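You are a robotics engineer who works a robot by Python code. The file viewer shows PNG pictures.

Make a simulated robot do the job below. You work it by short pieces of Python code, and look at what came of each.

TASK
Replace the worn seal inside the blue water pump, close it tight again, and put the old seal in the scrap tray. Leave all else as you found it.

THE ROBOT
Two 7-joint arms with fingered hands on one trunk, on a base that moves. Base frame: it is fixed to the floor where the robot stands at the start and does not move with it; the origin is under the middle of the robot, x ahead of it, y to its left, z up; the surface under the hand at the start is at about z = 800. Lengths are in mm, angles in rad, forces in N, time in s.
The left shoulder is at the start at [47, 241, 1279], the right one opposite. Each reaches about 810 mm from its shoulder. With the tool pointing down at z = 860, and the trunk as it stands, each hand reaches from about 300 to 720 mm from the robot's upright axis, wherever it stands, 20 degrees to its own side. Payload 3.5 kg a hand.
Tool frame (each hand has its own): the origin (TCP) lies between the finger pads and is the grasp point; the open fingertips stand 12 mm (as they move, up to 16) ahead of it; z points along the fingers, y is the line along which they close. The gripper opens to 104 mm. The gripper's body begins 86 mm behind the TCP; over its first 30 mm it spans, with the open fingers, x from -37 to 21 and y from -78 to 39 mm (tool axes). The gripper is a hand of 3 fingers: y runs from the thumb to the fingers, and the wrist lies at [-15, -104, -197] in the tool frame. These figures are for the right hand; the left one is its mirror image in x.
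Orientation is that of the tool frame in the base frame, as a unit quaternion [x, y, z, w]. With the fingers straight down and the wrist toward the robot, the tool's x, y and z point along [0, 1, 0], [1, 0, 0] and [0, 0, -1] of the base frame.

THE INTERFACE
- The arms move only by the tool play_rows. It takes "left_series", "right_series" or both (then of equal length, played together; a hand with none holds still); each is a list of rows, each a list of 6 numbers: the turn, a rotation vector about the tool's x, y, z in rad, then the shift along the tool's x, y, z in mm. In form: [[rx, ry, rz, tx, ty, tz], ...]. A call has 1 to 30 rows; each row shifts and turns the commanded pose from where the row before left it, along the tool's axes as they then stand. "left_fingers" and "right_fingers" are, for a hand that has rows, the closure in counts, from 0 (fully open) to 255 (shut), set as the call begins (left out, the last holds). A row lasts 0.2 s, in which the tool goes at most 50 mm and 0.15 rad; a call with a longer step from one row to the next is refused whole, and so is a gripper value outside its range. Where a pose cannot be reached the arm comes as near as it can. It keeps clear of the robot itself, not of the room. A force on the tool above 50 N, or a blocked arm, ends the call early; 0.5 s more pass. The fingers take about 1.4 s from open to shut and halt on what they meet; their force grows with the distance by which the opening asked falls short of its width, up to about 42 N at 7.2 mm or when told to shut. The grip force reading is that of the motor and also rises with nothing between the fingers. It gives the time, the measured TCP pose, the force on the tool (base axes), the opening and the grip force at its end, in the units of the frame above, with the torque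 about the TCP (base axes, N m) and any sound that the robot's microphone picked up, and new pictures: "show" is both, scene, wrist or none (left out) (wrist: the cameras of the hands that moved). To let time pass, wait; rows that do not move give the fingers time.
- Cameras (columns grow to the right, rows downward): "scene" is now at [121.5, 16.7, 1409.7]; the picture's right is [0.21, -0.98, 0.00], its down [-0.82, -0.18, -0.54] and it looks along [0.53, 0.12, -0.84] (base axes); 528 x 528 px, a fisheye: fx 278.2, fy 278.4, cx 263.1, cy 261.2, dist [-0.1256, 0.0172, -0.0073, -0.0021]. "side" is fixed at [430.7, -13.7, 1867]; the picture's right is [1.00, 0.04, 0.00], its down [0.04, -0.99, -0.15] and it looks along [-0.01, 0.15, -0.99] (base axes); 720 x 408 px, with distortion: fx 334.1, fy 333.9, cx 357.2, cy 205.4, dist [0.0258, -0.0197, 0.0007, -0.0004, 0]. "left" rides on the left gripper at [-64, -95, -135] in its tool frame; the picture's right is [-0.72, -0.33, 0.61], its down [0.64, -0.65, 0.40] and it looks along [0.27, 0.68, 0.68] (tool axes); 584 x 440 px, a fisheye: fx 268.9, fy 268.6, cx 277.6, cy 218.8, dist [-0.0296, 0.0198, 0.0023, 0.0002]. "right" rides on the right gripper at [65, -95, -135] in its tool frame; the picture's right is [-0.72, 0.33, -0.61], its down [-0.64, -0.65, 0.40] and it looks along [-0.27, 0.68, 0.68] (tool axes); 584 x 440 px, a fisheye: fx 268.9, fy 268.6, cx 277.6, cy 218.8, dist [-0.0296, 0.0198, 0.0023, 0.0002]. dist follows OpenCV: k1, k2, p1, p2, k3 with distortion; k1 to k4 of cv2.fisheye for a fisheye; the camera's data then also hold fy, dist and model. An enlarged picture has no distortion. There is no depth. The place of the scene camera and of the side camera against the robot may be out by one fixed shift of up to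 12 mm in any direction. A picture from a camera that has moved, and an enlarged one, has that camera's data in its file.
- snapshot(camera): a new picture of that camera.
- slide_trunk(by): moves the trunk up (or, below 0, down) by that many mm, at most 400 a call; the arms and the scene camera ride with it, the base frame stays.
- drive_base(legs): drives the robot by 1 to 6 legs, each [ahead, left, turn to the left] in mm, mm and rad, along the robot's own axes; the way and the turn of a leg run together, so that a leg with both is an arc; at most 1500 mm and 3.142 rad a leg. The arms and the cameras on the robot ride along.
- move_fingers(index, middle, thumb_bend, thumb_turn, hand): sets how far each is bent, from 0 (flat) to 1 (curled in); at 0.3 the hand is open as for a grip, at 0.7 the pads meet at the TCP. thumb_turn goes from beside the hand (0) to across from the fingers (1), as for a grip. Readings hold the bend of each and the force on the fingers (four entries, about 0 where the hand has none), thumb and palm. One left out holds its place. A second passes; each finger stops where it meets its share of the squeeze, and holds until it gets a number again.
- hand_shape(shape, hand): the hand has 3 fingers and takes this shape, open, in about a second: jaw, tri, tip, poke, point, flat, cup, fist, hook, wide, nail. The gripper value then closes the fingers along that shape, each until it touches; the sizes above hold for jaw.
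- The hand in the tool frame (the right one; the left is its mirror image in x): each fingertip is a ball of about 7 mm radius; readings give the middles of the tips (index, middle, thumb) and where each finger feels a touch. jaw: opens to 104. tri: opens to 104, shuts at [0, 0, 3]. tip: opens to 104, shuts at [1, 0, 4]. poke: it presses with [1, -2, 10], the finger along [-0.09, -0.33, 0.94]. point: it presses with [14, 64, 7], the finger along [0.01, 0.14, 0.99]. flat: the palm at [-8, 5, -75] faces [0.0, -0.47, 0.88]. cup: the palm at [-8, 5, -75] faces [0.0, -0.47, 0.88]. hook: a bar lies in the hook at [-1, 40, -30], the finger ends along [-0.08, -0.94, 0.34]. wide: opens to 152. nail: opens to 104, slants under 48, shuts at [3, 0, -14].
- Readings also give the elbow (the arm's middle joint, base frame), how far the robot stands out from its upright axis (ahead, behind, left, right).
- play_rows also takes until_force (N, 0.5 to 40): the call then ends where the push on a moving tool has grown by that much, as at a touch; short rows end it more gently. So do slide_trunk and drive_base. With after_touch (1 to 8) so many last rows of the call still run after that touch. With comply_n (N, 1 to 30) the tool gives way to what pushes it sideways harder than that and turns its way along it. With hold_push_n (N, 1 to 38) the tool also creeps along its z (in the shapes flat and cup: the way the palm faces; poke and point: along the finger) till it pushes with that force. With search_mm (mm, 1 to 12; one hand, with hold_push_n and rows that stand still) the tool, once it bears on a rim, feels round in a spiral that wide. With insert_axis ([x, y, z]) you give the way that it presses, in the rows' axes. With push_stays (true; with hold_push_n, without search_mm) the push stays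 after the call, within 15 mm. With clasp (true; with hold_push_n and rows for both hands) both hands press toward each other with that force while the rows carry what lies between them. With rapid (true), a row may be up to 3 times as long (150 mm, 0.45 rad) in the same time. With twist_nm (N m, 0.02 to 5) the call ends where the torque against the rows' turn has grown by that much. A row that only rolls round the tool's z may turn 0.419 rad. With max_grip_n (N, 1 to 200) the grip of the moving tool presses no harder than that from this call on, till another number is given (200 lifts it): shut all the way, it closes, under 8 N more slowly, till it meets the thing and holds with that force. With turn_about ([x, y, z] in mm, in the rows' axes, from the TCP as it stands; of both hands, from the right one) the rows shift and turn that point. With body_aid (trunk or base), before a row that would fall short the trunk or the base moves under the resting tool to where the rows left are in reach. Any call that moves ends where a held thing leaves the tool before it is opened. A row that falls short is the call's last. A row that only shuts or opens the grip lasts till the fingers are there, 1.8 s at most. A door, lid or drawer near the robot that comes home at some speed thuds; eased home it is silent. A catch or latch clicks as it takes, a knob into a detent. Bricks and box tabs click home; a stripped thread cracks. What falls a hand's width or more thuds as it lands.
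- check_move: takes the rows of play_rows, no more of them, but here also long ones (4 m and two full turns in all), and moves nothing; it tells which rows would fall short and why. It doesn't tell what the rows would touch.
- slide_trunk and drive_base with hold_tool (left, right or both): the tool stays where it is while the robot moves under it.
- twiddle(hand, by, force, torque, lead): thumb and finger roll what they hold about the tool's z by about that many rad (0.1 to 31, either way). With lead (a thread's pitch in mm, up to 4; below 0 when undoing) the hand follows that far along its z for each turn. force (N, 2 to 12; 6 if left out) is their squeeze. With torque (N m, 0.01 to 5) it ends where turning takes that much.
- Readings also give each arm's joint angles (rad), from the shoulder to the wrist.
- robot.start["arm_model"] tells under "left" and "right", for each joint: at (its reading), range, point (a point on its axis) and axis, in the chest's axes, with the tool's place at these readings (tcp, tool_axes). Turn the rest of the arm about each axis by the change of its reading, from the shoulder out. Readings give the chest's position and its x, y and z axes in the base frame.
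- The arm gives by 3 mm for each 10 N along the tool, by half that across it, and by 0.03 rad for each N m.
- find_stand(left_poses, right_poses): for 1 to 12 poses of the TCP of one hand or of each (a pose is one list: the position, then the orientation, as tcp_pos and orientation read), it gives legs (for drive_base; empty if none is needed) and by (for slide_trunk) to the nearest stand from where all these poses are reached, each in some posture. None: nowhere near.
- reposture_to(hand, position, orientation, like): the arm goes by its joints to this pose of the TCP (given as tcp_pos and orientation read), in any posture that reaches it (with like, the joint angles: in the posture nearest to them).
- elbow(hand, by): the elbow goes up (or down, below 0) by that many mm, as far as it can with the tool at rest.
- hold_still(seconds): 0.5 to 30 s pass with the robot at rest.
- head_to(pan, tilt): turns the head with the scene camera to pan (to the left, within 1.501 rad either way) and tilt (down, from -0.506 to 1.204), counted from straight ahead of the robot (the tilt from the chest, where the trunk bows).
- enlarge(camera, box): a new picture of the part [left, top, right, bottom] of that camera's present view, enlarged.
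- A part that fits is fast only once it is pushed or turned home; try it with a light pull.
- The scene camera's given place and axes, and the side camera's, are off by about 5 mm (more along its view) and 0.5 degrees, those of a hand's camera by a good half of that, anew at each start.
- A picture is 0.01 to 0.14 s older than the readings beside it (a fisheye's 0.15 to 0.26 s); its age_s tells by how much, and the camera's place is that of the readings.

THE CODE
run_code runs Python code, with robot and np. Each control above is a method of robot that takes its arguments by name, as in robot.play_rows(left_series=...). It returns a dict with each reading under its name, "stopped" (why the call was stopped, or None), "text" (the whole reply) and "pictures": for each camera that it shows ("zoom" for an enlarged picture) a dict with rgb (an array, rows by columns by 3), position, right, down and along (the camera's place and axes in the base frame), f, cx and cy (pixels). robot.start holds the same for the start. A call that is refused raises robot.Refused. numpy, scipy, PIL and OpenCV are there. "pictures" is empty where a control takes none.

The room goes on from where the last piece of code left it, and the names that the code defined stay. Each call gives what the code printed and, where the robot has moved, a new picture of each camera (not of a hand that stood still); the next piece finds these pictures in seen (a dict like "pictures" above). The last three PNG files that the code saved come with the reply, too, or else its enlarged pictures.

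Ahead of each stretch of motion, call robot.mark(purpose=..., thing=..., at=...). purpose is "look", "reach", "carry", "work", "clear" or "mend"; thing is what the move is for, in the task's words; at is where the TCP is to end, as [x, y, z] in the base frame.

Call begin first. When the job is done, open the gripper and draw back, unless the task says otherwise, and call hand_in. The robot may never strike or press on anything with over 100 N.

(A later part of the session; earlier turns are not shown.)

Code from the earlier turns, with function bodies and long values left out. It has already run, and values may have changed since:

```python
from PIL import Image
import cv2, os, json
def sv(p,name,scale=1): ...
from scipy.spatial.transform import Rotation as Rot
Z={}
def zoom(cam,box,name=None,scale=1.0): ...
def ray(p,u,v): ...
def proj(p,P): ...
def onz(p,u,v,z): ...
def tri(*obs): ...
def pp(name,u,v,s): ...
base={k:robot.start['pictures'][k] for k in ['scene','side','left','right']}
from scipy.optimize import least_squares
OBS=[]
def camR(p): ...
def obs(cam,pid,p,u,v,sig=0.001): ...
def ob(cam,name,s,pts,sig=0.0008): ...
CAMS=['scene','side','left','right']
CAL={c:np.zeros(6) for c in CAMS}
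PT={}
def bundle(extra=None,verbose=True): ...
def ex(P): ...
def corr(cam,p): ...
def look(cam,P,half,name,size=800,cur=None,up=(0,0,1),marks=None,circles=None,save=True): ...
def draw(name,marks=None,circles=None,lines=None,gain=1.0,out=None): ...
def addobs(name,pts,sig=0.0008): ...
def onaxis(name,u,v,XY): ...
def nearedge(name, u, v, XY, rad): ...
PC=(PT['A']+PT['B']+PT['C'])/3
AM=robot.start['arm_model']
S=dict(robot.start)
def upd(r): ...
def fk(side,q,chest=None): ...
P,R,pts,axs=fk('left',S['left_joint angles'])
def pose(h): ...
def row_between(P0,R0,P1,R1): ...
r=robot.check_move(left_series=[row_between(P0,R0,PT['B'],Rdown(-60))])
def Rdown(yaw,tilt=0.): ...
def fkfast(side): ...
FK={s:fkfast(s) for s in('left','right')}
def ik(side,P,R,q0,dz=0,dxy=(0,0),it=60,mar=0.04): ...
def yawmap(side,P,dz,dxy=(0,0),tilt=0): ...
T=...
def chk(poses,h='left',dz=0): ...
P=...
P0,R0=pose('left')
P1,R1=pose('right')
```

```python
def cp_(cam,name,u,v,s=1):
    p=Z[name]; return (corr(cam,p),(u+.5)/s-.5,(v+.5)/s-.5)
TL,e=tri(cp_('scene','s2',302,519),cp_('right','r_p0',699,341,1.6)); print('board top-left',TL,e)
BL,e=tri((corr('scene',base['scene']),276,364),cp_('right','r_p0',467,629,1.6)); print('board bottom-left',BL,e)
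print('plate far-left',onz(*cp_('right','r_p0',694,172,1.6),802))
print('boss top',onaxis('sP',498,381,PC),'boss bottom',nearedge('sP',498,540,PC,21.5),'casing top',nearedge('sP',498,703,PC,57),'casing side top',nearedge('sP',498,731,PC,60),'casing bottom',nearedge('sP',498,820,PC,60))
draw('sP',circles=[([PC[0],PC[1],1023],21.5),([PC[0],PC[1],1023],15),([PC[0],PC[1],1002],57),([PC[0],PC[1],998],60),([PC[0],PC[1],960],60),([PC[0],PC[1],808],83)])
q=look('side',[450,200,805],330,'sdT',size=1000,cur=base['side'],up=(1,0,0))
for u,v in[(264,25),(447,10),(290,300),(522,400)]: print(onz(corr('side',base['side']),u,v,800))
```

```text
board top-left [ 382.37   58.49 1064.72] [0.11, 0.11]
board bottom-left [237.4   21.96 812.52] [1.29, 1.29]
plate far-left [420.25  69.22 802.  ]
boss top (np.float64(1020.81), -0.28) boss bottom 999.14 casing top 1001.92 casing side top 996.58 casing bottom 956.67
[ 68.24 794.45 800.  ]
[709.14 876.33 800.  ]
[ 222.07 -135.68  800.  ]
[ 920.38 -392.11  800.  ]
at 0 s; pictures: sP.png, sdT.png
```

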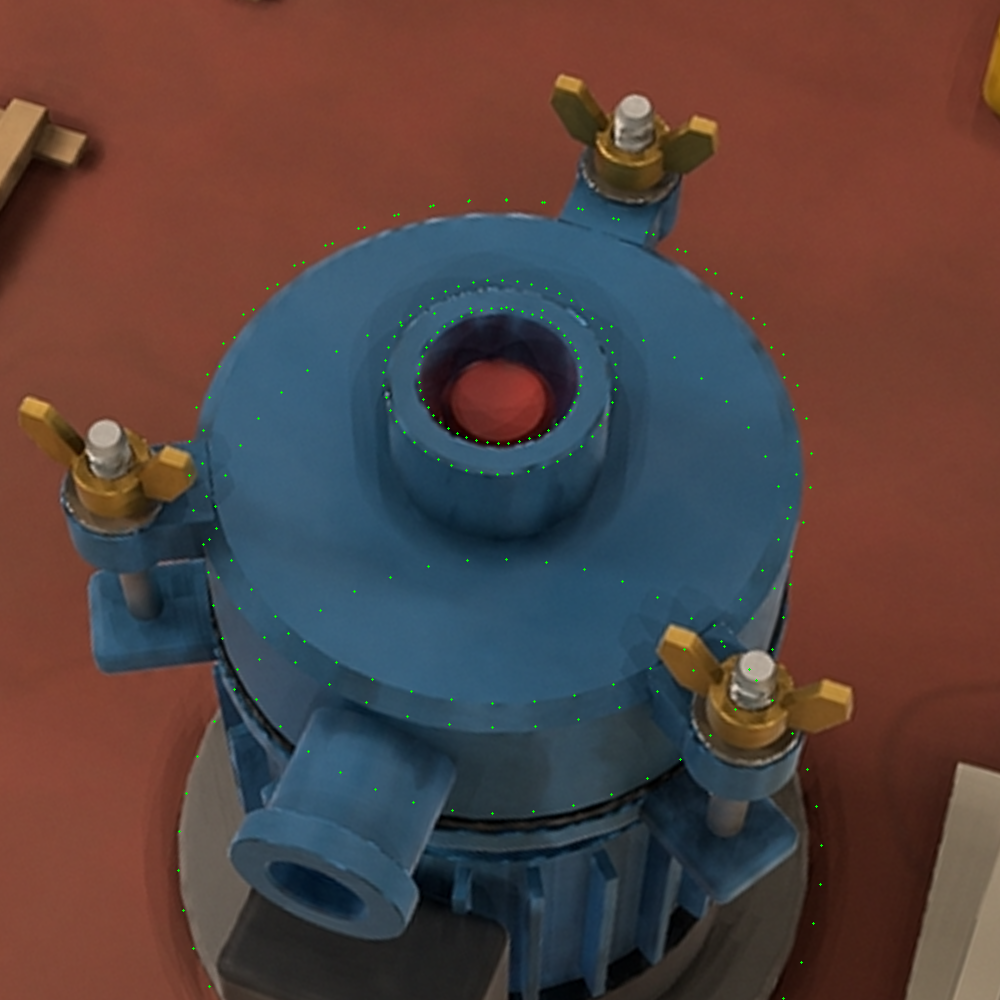

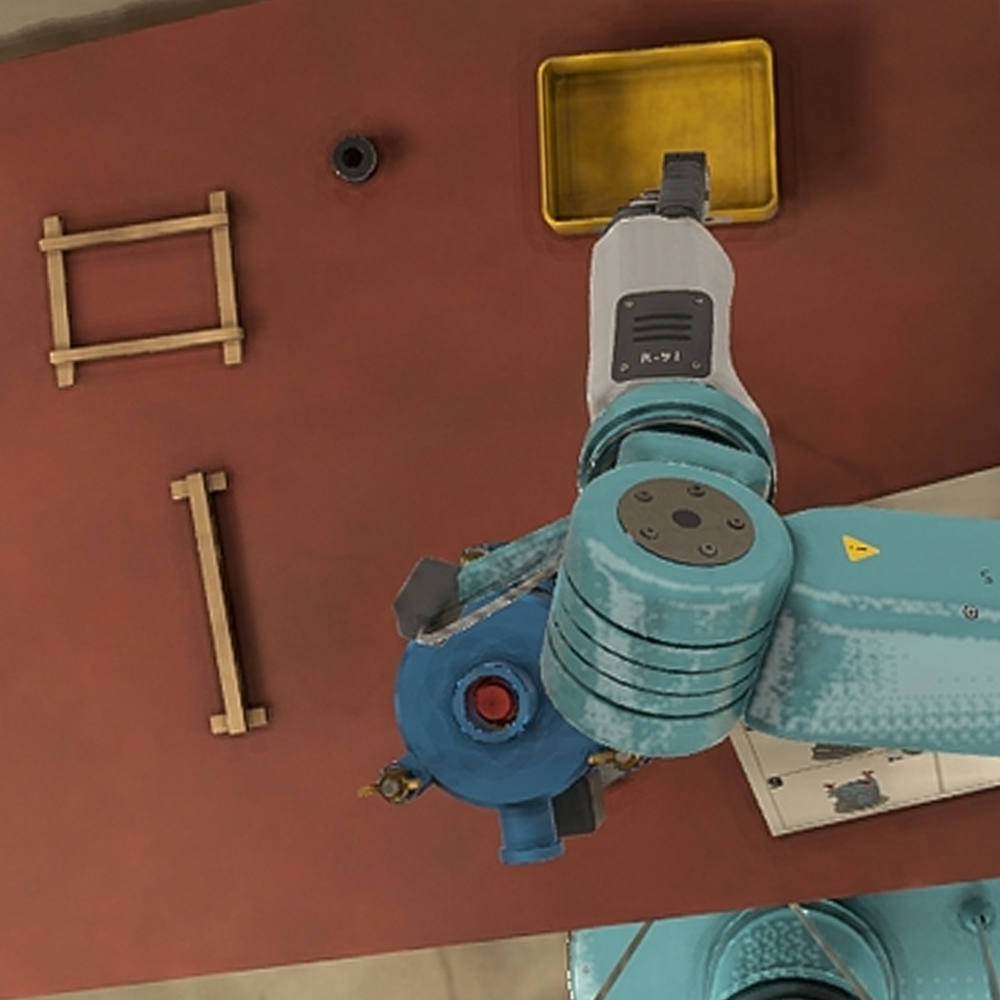

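```python
from scipy.spatial.transform import Slerp
CMD={h:pose(h) for h in('left','right')}
def sync(h='left'): CMD[h]=pose(h)
def yawof(R): return np.degrees(np.arctan2(R[1,1],R[0,1]))
def rep(r,h='left',full=False):
    P,R=pose(h)
    print(f"t={S['time_s']} stop={r.get('stopped')} P={P} yaw={yawof(R):.1f} z={R[:,2]*100} F={S[h+'_ft_force']} T={S[h+'_ft_torque']} gap={S[h+'_finger_gap']} grip={S[h+'_finger_force']} ff={S[h+'_finger forces']}")
    if full: print(r['text'])
    else:
        known=('time_s','left_','right_','trunk travel','robot x','stands out','chest ','head pan')
        ex_=[l for l in r['text'].split('\n') if l.strip() and not l.startswith(known)]
        if ex_: print('   ',' | '.join(ex_))
        for k in r:
            if k.startswith(h+'_') and k not in robot.start: print('   ',k,r[k])
def cnt(gap): return int(round(np.clip(255*(1-gap/104.),0,255)))
def path(ways,h='left',v=40.,w=0.13,blend=0.,ease=True,start=None):
    """poses along straight legs through ways, corners rounded by blend mm; v mm and w rad a row at the most"""
    P0,R0=start or CMD[h]; Ps=[np.array(P0,float)]+[np.array(a[0],float) for a in ways]; Rs=[R0]+[a[1] for a in ways]
    dP=[];dQ=[]
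    for i in range(len(ways)):
        rv=Rot.from_matrix(Rs[i].T@Rs[i+1]).as_rotvec(); n=max(2,int(max(np.linalg.norm(Ps[i+1]-Ps[i])/0.5,np.linalg.norm(rv)/w*v/0.5)))
        for t in np.linspace(0,1,n,endpoint=False):
            dP.append(Ps[i]+t*(Ps[i+1]-Ps[i])); dQ.append((Rot.from_matrix(Rs[i])*Rot.from_rotvec(rv*t)).as_quat())
    dP.append(Ps[-1]); dQ.append(Rot.from_matrix(Rs[-1]).as_quat()); dP=np.array(dP); dQ=np.array(dQ)
    for i in range(1,len(dQ)):
        if dQ[i]@dQ[i-1]<0: dQ[i]*=-1
    if blend>0:
        k=int(blend/0.5); N=len(dP); cP=np.vstack([np.zeros(3),np.cumsum(dP,0)]); cQ=np.vstack([np.zeros(4),np.cumsum(dQ,0)])
        i=np.arange(N); kk=np.minimum(k,np.minimum(i,N-1-i))
        dP=(cP[i+kk+1]-cP[i-kk])/(2*kk+1)[:,None]; dQ=(cQ[i+kk+1]-cQ[i-kk]); dQ/=np.linalg.norm(dQ,axis=1)[:,None]
    rr=Rot.from_quat(dQ); ang=(rr[:-1].inv()*rr[1:]).magnitude()
    s=np.r_[0,np.cumsum(np.maximum(np.linalg.norm(np.diff(dP,axis=0),axis=1)/v,ang/w)+1e-9)]; L=s[-1]
    if ease and L>1.2:
        n=int(np.ceil(L+ (2 if L>3 else 1))); 
        prof=np.minimum(1,np.minimum((np.arange(n)+1)/3.,(n-np.arange(n))/3.)) if L>3 else np.minimum(1,np.minimum((np.arange(n)+1)/2.,(n-np.arange(n))/2.))
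    else: prof=np.ones(max(1,int(np.ceil(L-1e-4))))
    ss=np.cumsum(prof)/prof.sum()*L
    out=[]
    for x in ss:
        j=min(np.searchsorted(s,x),len(s)-1); j=max(j,1); t=np.clip((x-s[j-1])/(s[j]-s[j-1]),0,1)
        q=dQ[j-1]*(1-t)+dQ[j]*t; out.append((dP[j-1]*(1-t)+dP[j]*t,Rot.from_quat(q).as_matrix()))
    return out
def torows(poses,h='left'):
    P0,R0=CMD[h]; rows=[]
    for P1,R1 in poses: rows.append([float(x) for x in row_between(P0,R0,P1,R1)]); P0,R0=np.array(P1,float),R1
    return rows
def play(poses,h='left',fingers=None,quiet=False,check=False,**kw):
    r=None
    for i in range(0,len(poses),30):
        ch=poses[i:i+30]; a={h+'_series':torows(ch,h)}
        if check:
            t=robot.check_move(**a)['text'].split('\n')[0]
            if 'every row is in reach' not in t: raise RuntimeError(t)
        if fingers is not None and i==0: a[h+'_fingers']=int(fingers)
        r=upd(robot.play_rows(**a,**kw))
        if r.get('stopped') or any(k in kw for k in('hold_push_n','comply_n')) or 'short' in r['text']:
            sync(h)
            if r.get('stopped'): break
        else: CMD[h]=(np.array(ch[-1][0],float),ch[-1][1])
    if not quiet: rep(r,h)
    return r
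def go(ways,h='left',v=40.,w=0.13,blend=0.,ease=True,**kw): return play(path(ways,h,v,w,blend,ease),h,**kw)
def still(n=1,h='left',**kw): return play([CMD[h]]*n,h,**kw)
def mark(p,t,at): robot.mark(purpose=p,thing=t,at=[float(x) for x in at])
hov=PT['A']+[0,0,45]
mark('reach','far wing nut of the pump',hov)
r=upd(robot.slide_trunk(by=110,hold_tool='left')); rep(r,full=True); sync('left'); sync('right')
r=upd(robot.hand_shape(shape='tip',hand='left')); rep(r); print(S['left_fingertips'],S['left_bend'])
r=go([(hov+[0,20,30],Rdown(-110)),(hov,Rdown(-125))],blend=30,fingers=cnt(34),check=True); print(S['left_fingertips'],S['left_bend'],S['left_joint angles'],S['chest position'])
```

```text
t=2.2 stop=None P=[ 344.6  450.4 1172.2] yaw=-0.0 z=[   0.14    0.14 -100.  ] F=[-0.4, 0.8, -1.3] T=[0.02, 0.0, 0.03] gap=103.7 grip=0.1 ff=[0.0, 0.0, 0.0, 0.1, 0.0, 0.1]
time_s: 2.2
left_tcp_pos: [344.6, 450.4, 1172.2]
left_orientation: [0.707, 0.707, 0.001, 0.0]
left_ft_force: [-0.4, 0.8, -1.3]
left_ft_torque: [0.02, 0.0, 0.03]
left_finger_gap: 103.7
left_finger_force: 0.1
left_shape: jaw
left_bend: [0.3, 0.3, 0.3, 0.97]
left_finger forces: [0.0, 0.0, 0.0, 0.1, 0.0, 0.1]
left_fingertips: [[-6.0, 57.9, 3.1], [11.4, 58.7, 4.3], [-0.1, -58.3, 2.3]]
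left_joint angles: [-0.182, 0.867, 0.665, 2.225, 1.035, -1.602, 0.147]
left_elbow: [14.4, 482.4, 1208.1]
right_tcp_pos: [507.0, 50.0, 1289.4]
right_orientation: [0.707, 0.707, 0.0, 0.0]
right_ft_force: [0.1, -0.3, -0.5]
right_ft_torque: [-0.02, 0.01, 0.02]
right_finger_gap: 103.4
right_finger_force: 0.0
right_shape: jaw
right_bend: [0.3, 0.3, 0.3, 0.97]
right_finger forces: [0.0, 0.0, 0.0, 0.0, 0.0, 0.0]
right_fingertips: [[6.0, 57.5, 2.4], [-11.4, 59.3, 3.7], [0.3, -59.0, 1.9]]
right_joint angles: [1.37, -0.096, -0.934, 1.44, 0.529, -1.916, 1.028]
right_elbow: [324.1, -189.5, 1339.5]
trunk travel left (down, up): [-485.0, 269.0]
robot x, y, heading: [-1.5, -0.9, -0.001]
stands out: [583.0, 240.0, 551.0, 300.0]
chest position: [9.9, -0.2, 1390.0]
chest axes: [[0.9996, 0.0, -0.0273], [0.0, 1.0, -0.0001], [0.0273, 0.0001, 0.9996]]
head pan, tilt: [0.215, 0.997]
t=3.1 stop=None P=[ 344.5  450.3 1172.6] yaw=-0.0 z=[   0.14    0.14 -100.  ] F=[0.7, 0.8, -0.2] T=[0.0, 0.03, 0.0] gap=103.0 grip=0.1 ff=[0.0, 0.0, 0.0, 0.1, 0.1, 0.0]
[[-1.2, 57.9, 2.4], [9.1, -3.6, -43.5], [-0.1, -58.3, 2.3]] [0.31, 0.9, 0.3, 0.97]
t=7.3 stop=None P=[ 410.6  172.5 1064.4] yaw=-124.9 z=[   0.06    0.19 -100.  ] F=[0.6, -0.2, 0.0] T=[-0.01, -0.02, 0.01] gap=32.5 grip=0.0 ff=[0.0, 0.0, 0.0, 0.0, 0.0, 0.1]
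    left joints allow a turn about the tool's z of: [1.745, -2.967]
[[-0.8, 23.5, 3.5], [8.6, -3.6, -46.8], [-0.4, -24.9, 2.7]] [0.56, 0.93, 0.58, 1.0] [0.815, 0.525, -0.719, 1.463, 1.517, -1.792, -1.471] [9.2, -0.2, 1393.5]
at 7 s; pictures: scene, right, left, side
```

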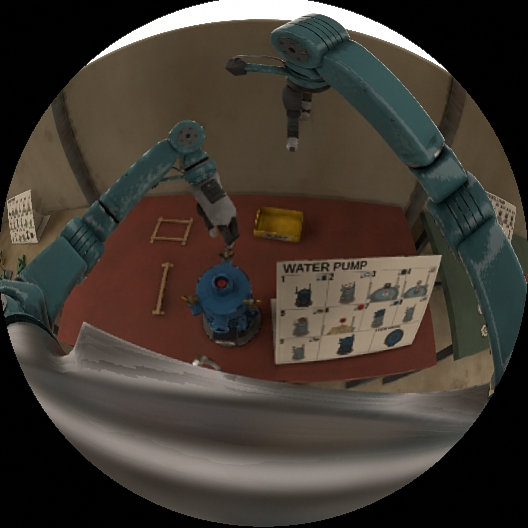

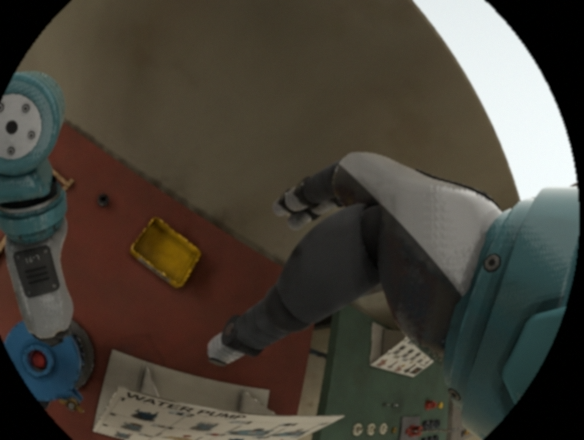

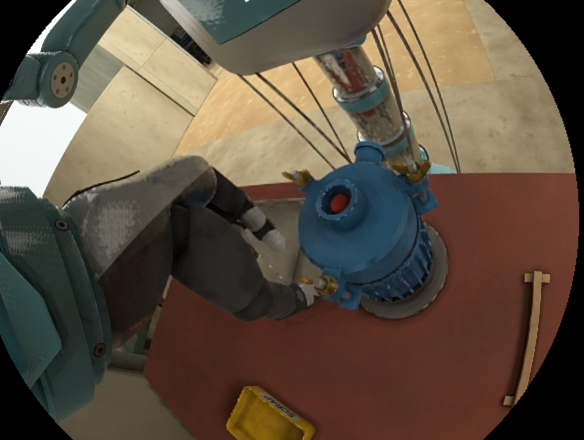

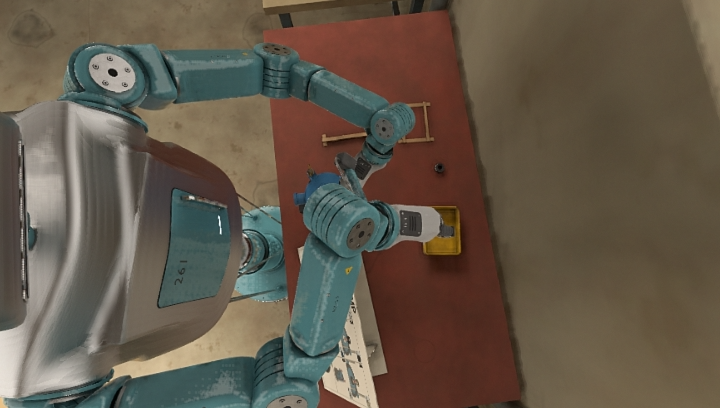

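```python
def snap(cam): return robot.snapshot(camera=cam)['pictures'][cam]
def sheet(names,out,cols=3,size=None):
    ims=[np.array(Image.open(n+'.png').convert('RGB')) for n in names]
    if size: ims=[cv2.resize(i,(size,size),interpolation=cv2.INTER_AREA) for i in ims]
    while len(ims)%cols: ims.append(np.zeros_like(ims[0]))
    for n in names:
        try: os.remove(n+'.png')
        except: pass
    Image.fromarray(np.vstack([np.hstack(ims[i:i+cols]) for i in range(0,len(ims),cols)])).save(out+'.png')
for cam in('left','scene'):
    c=snap(cam)
    for k in 'ABC': look(cam,PT[k],20,cam+k,size=500,cur=c,marks=[PT[k]])
sheet([c+k for c in('left','scene') for k in 'ABC'],'sh')
P,R=pose('left')
tips=[P+R@np.array(t) for t in S['left_fingertips']]
look('left',P+[0,0,-15],55,'lh',size=900,marks=tips)
look('scene',P+[0,0,-15],55,'sh2',size=900,marks=tips)
```

```text
at 7 s; pictures: sh.png, lh.png, sh2.png
```

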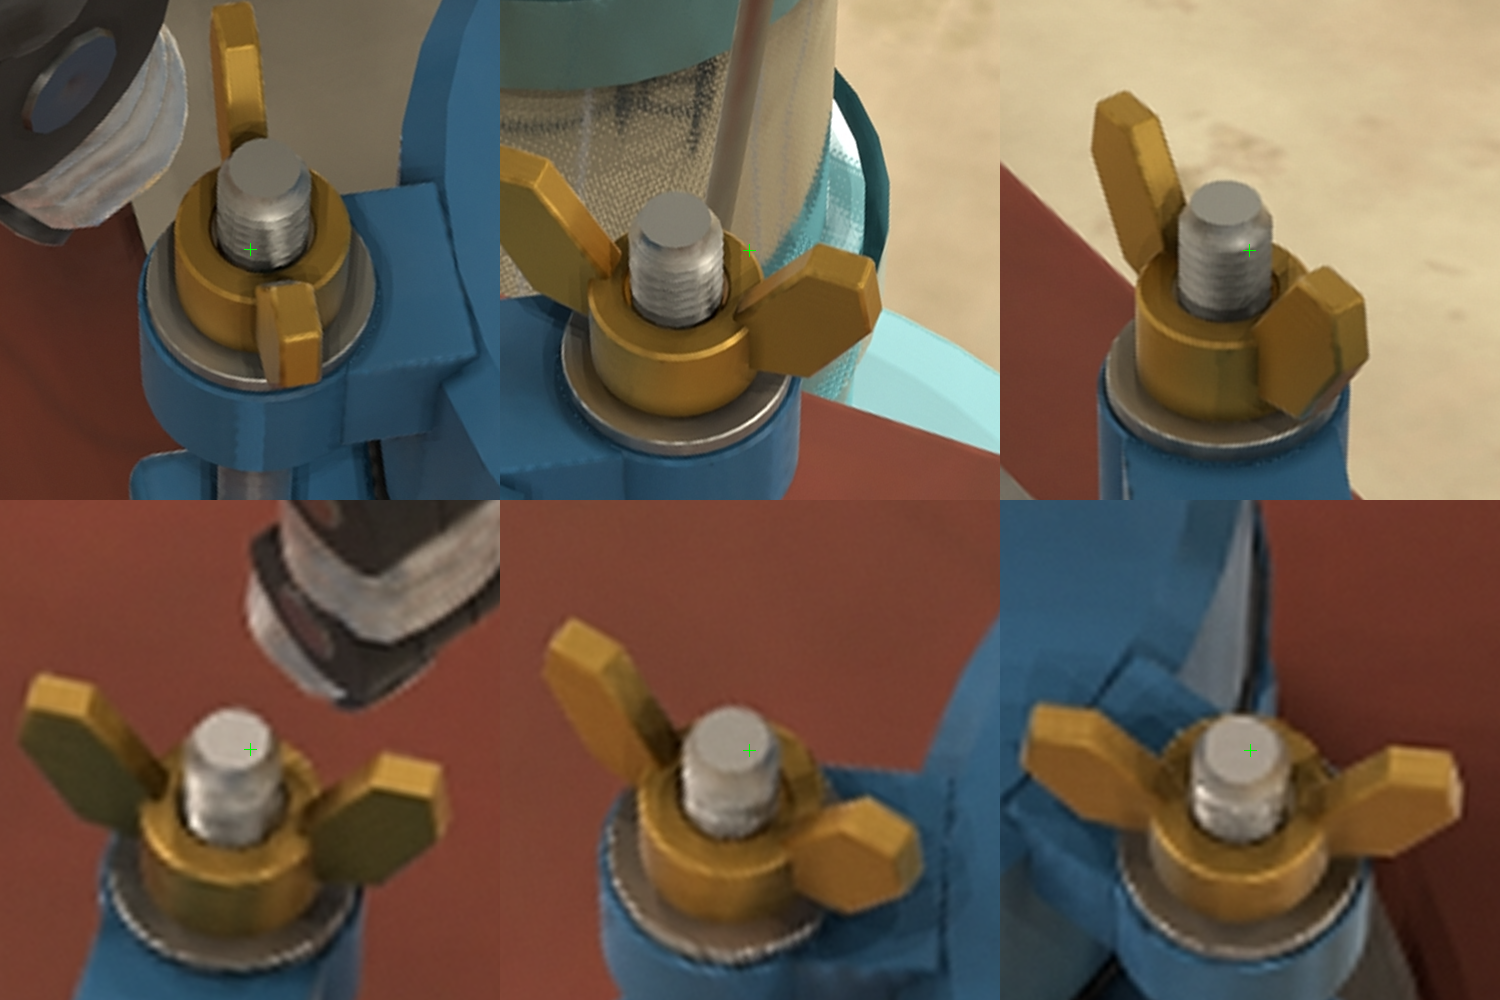

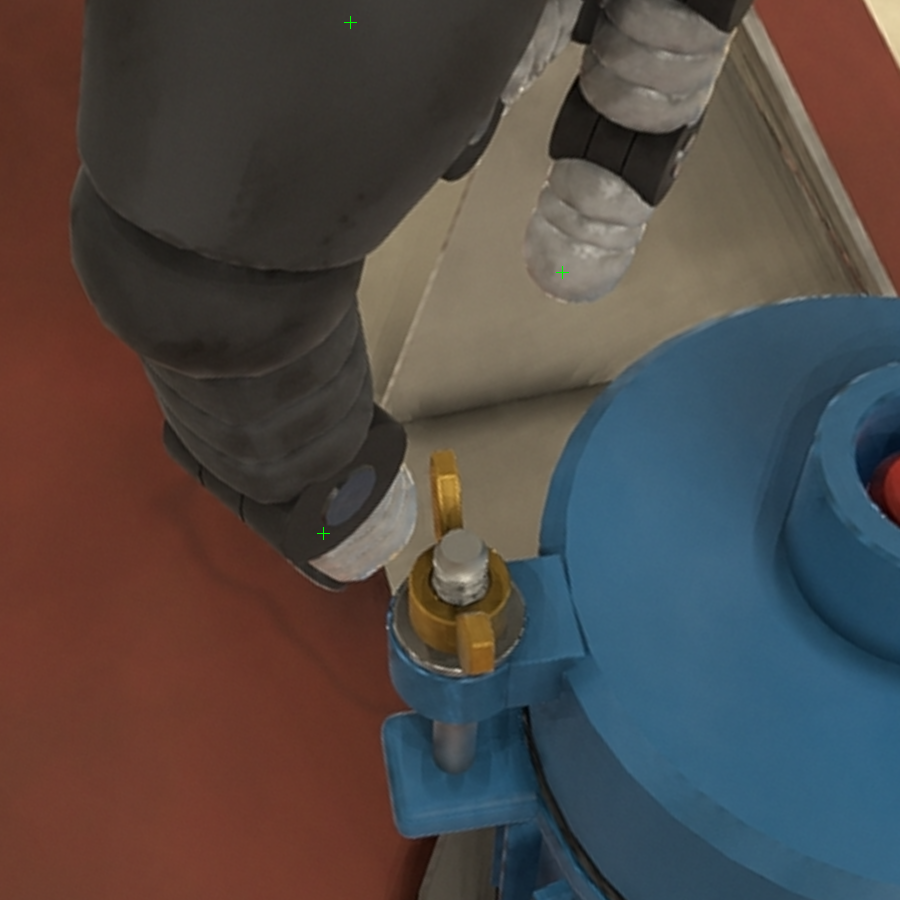

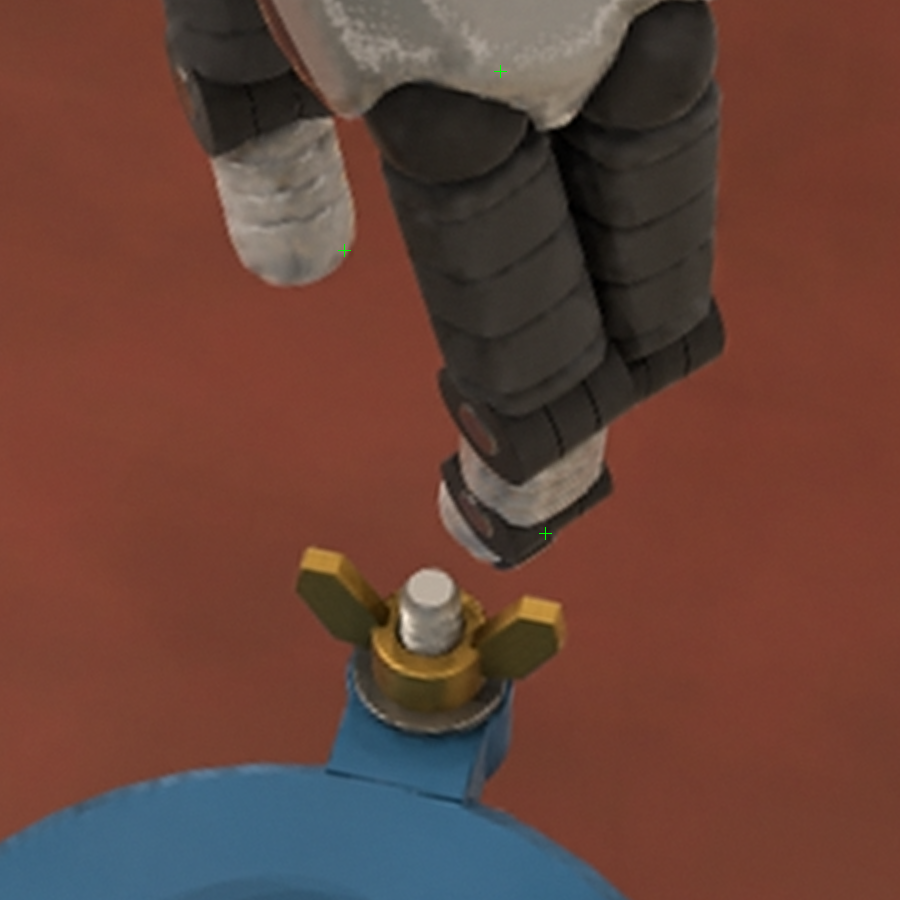

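```python
FIX={}
addobs('leftA',{'A':(268,170)}); addobs('leftB',{'B':(175,219)}); addobs('leftC',{'C':(225,203)})
addobs('sceneA',{'A':(232,237)}); addobs('sceneB',{'B':(232,236)}); addobs('sceneC',{'C':(240,242)})
addobs('lh',{'ti1':(578,253)},0.005); FIX['ti1']=tips[0]; PT['ti1']=tips[0].copy()
addobs('sh2',{'tt1':(295,228)},0.002); FIX['tt1']=tips[2]; PT['tt1']=tips[2].copy()
def ex2(P):
    r=ex(P)
    for k,v in FIX.items(): r+=list((P[k]-v)/0.3)
    return r
bundle(ex2)
for a,b in ['AB','BC','CA']: print(np.linalg.norm(PT[a]-PT[b]))
c=snap('left')
look('left',[380,393,812],100,'lbar',size=900,cur=c,marks=[PT['bf'],PT['bn']])
look('scene',[480,400,812],200,'sbar',size=1000,marks=[PT[k] for k in('bf','bn','fLf','fLn','fRf','fRn','seal')])
```

```text
A [ 409.83  167.89 1015.25] [0.51 0.55 1.13]
B [ 290.59  213.69 1015.19] [0.45 0.45 1.14]
C [ 311.     87.37 1015.25] [0.64 0.77 1.13]
bf [469.41 406.63 805.59] [0.96 0.89 2.06]
bn [292.88 373.36 805.59] [0.67 0.64 2.06]
fLf [652.02 517.02 800.96] [1.7  1.59 2.16]
fLn [533.1  504.14 800.91] [1.26 1.33 2.18]
fRf [665.84 393.04 800.94] [1.64 1.28 2.17]
fRn [546.6  379.96 801.03] [1.15 1.   2.16]
seal [681.86 292.18 813.23] [1.76 1.16 2.26]
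ti1 [ 396.43  153.71 1060.85] [0.29 0.3  0.3 ]
tt1 [ 424.45  193.16 1061.7 ] [0.3  0.29 0.3 ]
scene [-8.76 12.46  4.89] [-7.45  4.47 -1.65]
side [ 2.05 -0.27 -1.49] [-6.35 -7.72 -5.05]
left [ 3.26 -1.44 -2.85] [ 1.2   2.82 -5.54]
right [-0.68  5.28 -9.89] [4.79 2.65 2.46]
rms 0.8925043232449701 [('scene', 'B', np.float64(1.7)), ('scene', 'fLn', np.float64(1.6)), ('scene', 'A', np.float64(1.5)), ('scene', 'C', np.float64(1.5)), ('left', 'B', np.float64(1.4))]
127.73614784813738
127.96011747462144
127.47960305667398
at 7 s; pictures: lbar.png, sbar.png
```

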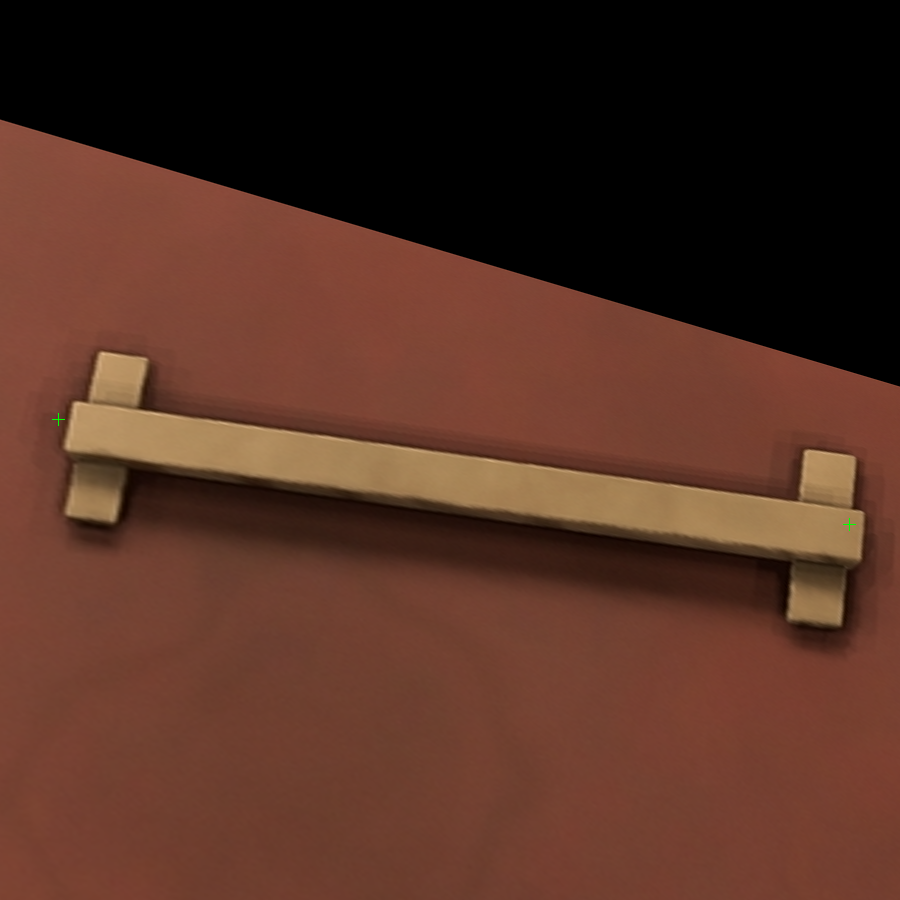

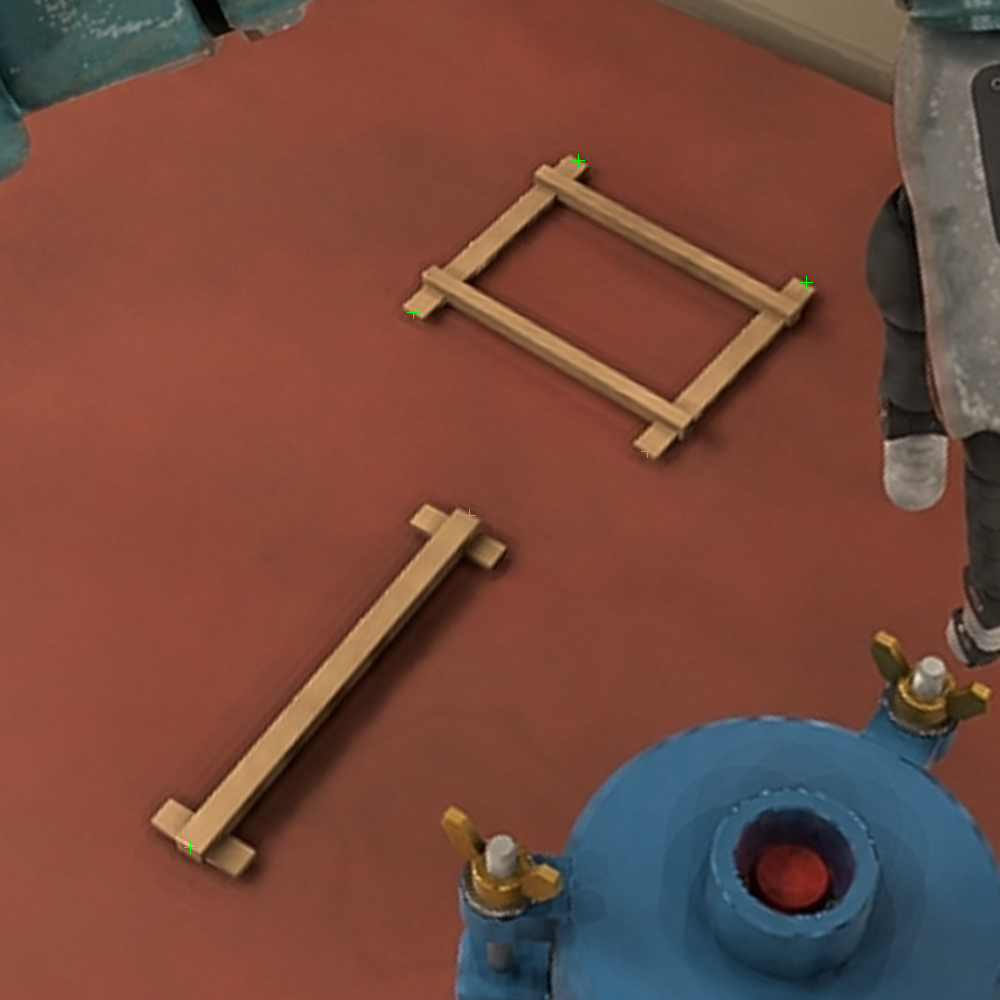

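```python
addobs('lbar',{'bf':(69,426),'bn':(862,535)})
addobs('sbar',{'bf':(469,514),'bn':(190,847),'fLf':(579,161),'fLn':(412,313),'fRf':(806,282),'fRn':(644,451)})
PRI={'scene':(0.009,8.),'side':(0.009,8.),'left':(0.005,3.),'right':(0.005,3.)}
def bundle(extra=None,verbose=True,only=None):
    ids=sorted({o[1] for o in OBS}); shots=sorted({(o[0],tuple(np.round(o[2],2))) for o in OBS})
    for i in ids:
        if i not in PT:
            A_=np.zeros((3,3)); b=np.zeros(3)
            for c,pid,o,R,d,s in OBS:
                if pid==i: dd=R@d; M=np.eye(3)-np.outer(dd,dd); A_+=M; b+=M@o
            PT[i]=np.linalg.solve(A_+1e-9*np.eye(3),b)
    ci=np.array([CAMS.index(o[0]) for o in OBS]); pi=np.array([ids.index(o[1]) for o in OBS]); si=np.array([shots.index((o[0],tuple(np.round(o[2],2)))) for o in OBS])
    O=np.array([o[2] for o in OBS]); RR=np.array([o[3] for o in OBS]); DD=np.array([o[4] for o in OBS]); SG=np.array([o[5] for o in OBS])
    n1=24+3*len(ids)
    x0=np.concatenate([CAL[c] for c in CAMS]+[PT[i] for i in ids]+[np.zeros(6*len(shots))])
    pri=np.array([[PRI[c][0]]*3+[PRI[c][1]]*3 for c in CAMS]); sp=np.array([0.0008]*3+[0.25]*3)
    def res(x):
        cal=x[:24].reshape(4,6); P=x[24:n1].reshape(-1,3); sh=x[n1:].reshape(-1,6)
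        c=cal[ci]+sh[si]; dR=Rot.from_rotvec(c[:,:3]).as_matrix()
        q=np.einsum('nji,nj->ni',RR,P[pi]-O)-c[:,3:]; q=np.einsum('nji,nj->ni',dR,q); q/=np.linalg.norm(q,axis=1)[:,None]
        r=[((q-DD)/SG[:,None]).ravel(),(cal/pri).ravel(),(sh/sp).ravel()]
        if extra: r.append(np.array(extra(dict(zip(ids,P)))))
        return np.concatenate(r)
    s=least_squares(res,x0,x_scale='jac')
    for k,c in enumerate(CAMS): CAL[c]=s.x[6*k:6*k+6]
    sd=np.sqrt(np.diag(np.linalg.pinv(s.jac.T@s.jac)))
    for k,i in enumerate(ids):
        PT[i]=s.x[24+3*k:27+3*k]
        if verbose and (only is None or i in only) and i not in FIX: print(i,PT[i],sd[24+3*k:27+3*k])
    if verbose:
        for c in CAMS: print(c,CAL[c][:3]*1000,CAL[c][3:])
        n=np.linalg.norm(s.fun[:3*len(OBS)].reshape(-1,3),axis=1)
        print('rms',round(np.sqrt((n**2).mean()),2),[(OBS[i][0],OBS[i][1],round(float(n[i]),1)) for i in np.argsort(-n)[:5]])
bundle(ex2)
def nutlines(P,ang,zb):
    # outline of a wing nut with its bottom at zb
    e=np.array([np.cos(np.radians(ang)),np.sin(np.radians(ang)),0]); L=[]
    prof=[(7.3,3),(12,5),(17.5,14.5),(16.5,19.7),(12,19.7),(6,9)]
    for s in(1,-1):
        pts=[np.array([P[0],P[1],zb])+s*e*r+[0,0,z] for r,z in prof]; L+=list(zip(pts[:-1],pts[1:]))
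    return L
def nutview(cam,k,ang,rise,name,cur=None,size=600,half=28):
    P=PT[k]; zb=P[2]-18.2+rise
    look(cam,[P[0],P[1],zb+10],half,name,size=size,cur=cur,save=False)
    draw(name,marks=[P],circles=[([P[0],P[1],zb],7.5),([P[0],P[1],zb+9],7.5),([P[0],P[1],P[2]-18.2],10,(255,0,255)),([P[0],P[1],P[2]-20.2],10.5,(255,0,255))],lines=nutlines(P,ang,zb))
for cam in('left','scene'):
    c=snap(cam)
    for k in 'ABC': nutview(cam,k,99.3,0,cam+k,cur=c,size=520)
sheet([c+k for c in('left','scene') for k in 'ABC'],'sh')
```

```text
A [ 332.59  260.09 1128.32] [0.24 0.24 0.82]
B [ 298.5   274.01 1128.38] [0.22 0.22 0.82]
C [ 299.57  232.48 1133.15] [0.25 0.34 0.81]
bf [ 323.33  305.97 1127.34] [0.23 0.22 0.83]
bn [ 326.91  305.44 1084.75] [0.24 0.22 0.86]
fLf [ 421.12  345.21 1100.32] [0.74 0.48 0.87]
fLn [ 377.48  337.45 1099.37] [0.56 0.39 0.9 ]
fRf [ 422.19  311.25 1102.14] [0.71 0.39 0.87]
fRn [ 383.96  307.95 1097.99] [0.49 0.31 0.87]
seal [ 426.06  284.22 1104.72] [0.73 0.36 0.87]
scene [218.95 193.35  39.38] [-195.55    2.1   232.27]
side [-179.26  415.38  -40.92] [-196.35 -192.81  532.77]
left [ 282.68 -311.73 -123.56] [102.17 -27.86  50.41]
right [ 57.74 157.81  76.89] [-166.06   14.1   -47.29]
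rms 47.71 [('scene', 'bn', 113.7), ('scene', 'tt1', 105.4), ('left', 'A', 98.0), ('scene', 'bn', 96.8), ('side', 'bf', 94.4)]
at 7 s; pictures: sh.png
```

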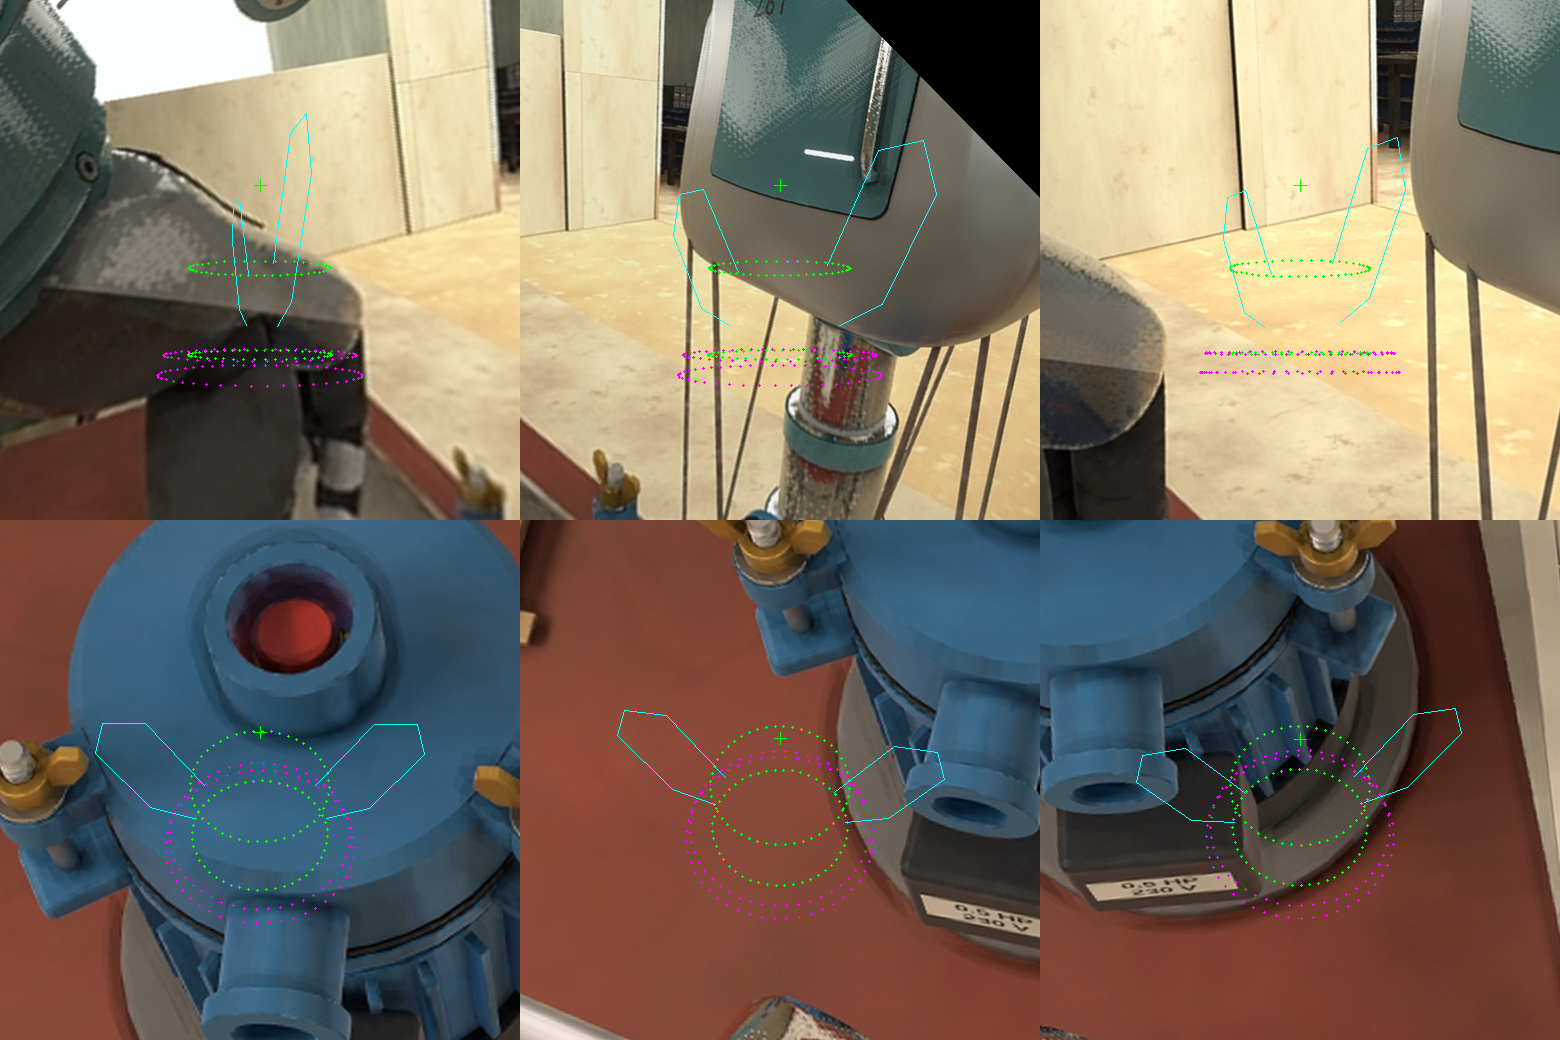

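```python
i0=len(OBS)-8
for i,n in((i0,'bn'),(i0+1,'bf')):
    o=list(OBS[i]); print(o[0],o[1]); o[1]=n; OBS[i]=tuple(o)
for c in CAMS: CAL[c]=np.zeros(6)
PT.clear(); PT.update({k:v.copy() for k,v in FIX.items()})
bundle(ex2)
for cam in('left','scene'):
    c=snap(cam)
    for k in 'ABC': nutview(cam,k,99.3,0,cam+k,cur=c,size=520)
sheet([c+k for c in('left','scene') for k in 'ABC'],'sh')
```

```text
left bf
left bn
A [ 410.56  167.51 1015.13] [0.56 0.61 1.27]
B [ 290.68  213.01 1015.09] [0.51 0.46 1.28]
C [ 311.47   86.53 1015.15] [0.68 0.88 1.27]
bf [471.61 406.19 803.62] [0.89 0.94 2.22]
bn [293.91 372.87 803.64] [0.51 0.64 2.21]
fLf [653.85 516.84 800.  ] [1.91 1.71 2.46]
fLn [534.41 503.88 799.93] [1.38 1.46 2.47]
fRf [668.02 392.86 800.02] [1.86 1.34 2.47]
fRn [548.16 379.71 800.1 ] [1.28 1.06 2.45]
seal [683.75 291.61 813.04] [1.99 1.2  2.57]
scene [-6.34 14.72  3.11] [-7.78  5.33 -2.42]
side [ 0.    3.3  -2.13] [-8.92 -8.73 -6.83]
left [ 5.42 -1.12 -7.6 ] [ 0.61  4.01 -5.61]
right [-0.68  6.54 -9.56] [5.89 2.2  2.22]
rms 0.88 [('left', 'A', 2.1), ('left', 'bf', 1.7), ('scene', 'bf', 1.6), ('scene', 'fLn', 1.6), ('left', 'fLn', 1.5)]
at 7 s; pictures: sh.png
```

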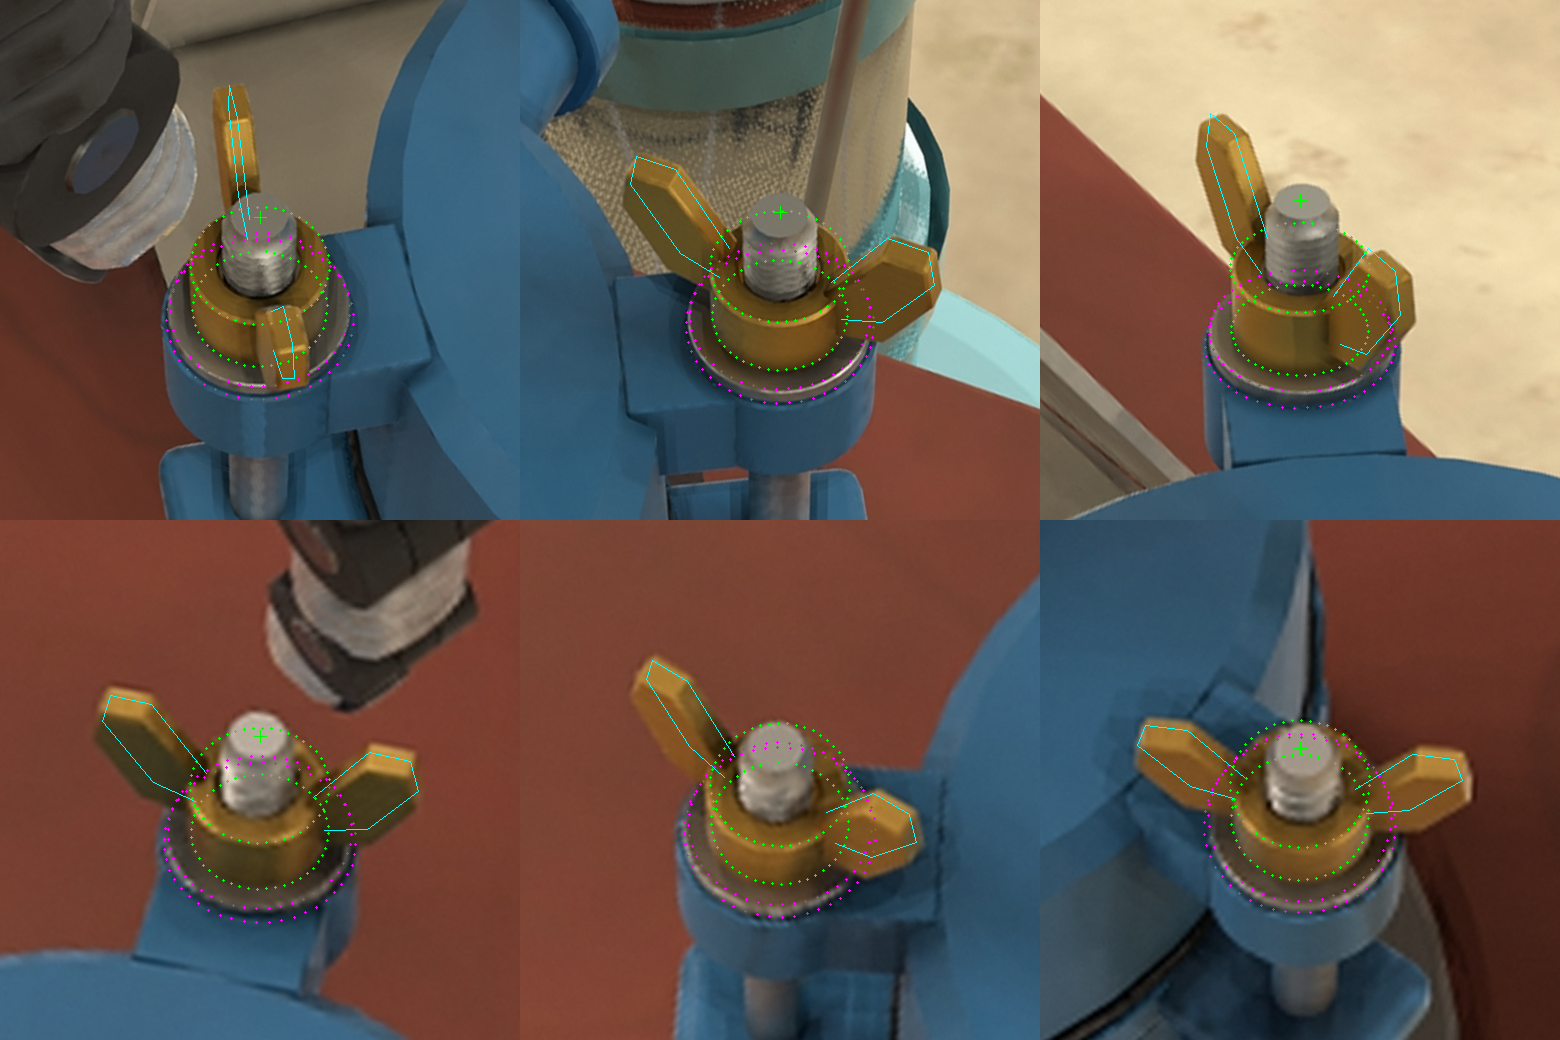

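```python
def off(h='left'): return pose(h)[0]-CMD[h][0]
def aim(P,h='left'): return np.array(P,float)-off(h)
print(off())
A=PT['A'].copy(); tgt=np.array([A[0],A[1],1010.5])
mark('reach','far wing nut of the pump',tgt)
r=go([(aim(tgt+[0,0,14]),Rdown(-127))],fingers=cnt(25))
r=go([(aim(tgt),Rdown(-127))],v=5,until_force=6)
print(off(),S['left_fingertips'])
c=snap('left'); nutview('left','A',99.3,0,'n1',cur=c,size=800,half=35)
nutview('scene','A',99.3,0,'n2',size=800,half=35)
```

```text
[ 0.34 -1.09  1.26]
t=8.2 stop=None P=[ 410.8  166.2 1024.2] yaw=-127.0 z=[  -0.19    0.06 -100.  ] F=[0.7, 0.4, -0.7] T=[0.0, 0.02, -0.03] gap=20.2 grip=0.2 ff=[0.0, 0.0, 0.1, 0.1, 0.0, 0.1]
    left joints allow a turn about the tool's z of: [1.92, -3.316]
t=9.3 stop=None P=[ 409.2  168.9 1010.8] yaw=-127.0 z=[  -0.19    0.06 -100.  ] F=[0.9, -0.4, -0.3] T=[0.04, 0.0, -0.02] gap=24.4 grip=0.0 ff=[0.0, 0.1, 0.1, 0.0, 0.1, 0.1]
    left joints allow a turn about the tool's z of: [1.745, -3.316]
[-0.79 -1.02  1.26] [[-0.7, 18.0, 4.9], [9.3, -4.5, -46.4], [0.2, -19.7, 3.3]]
at 9 s; pictures: scene, left, side, n1.png, n2.png
```

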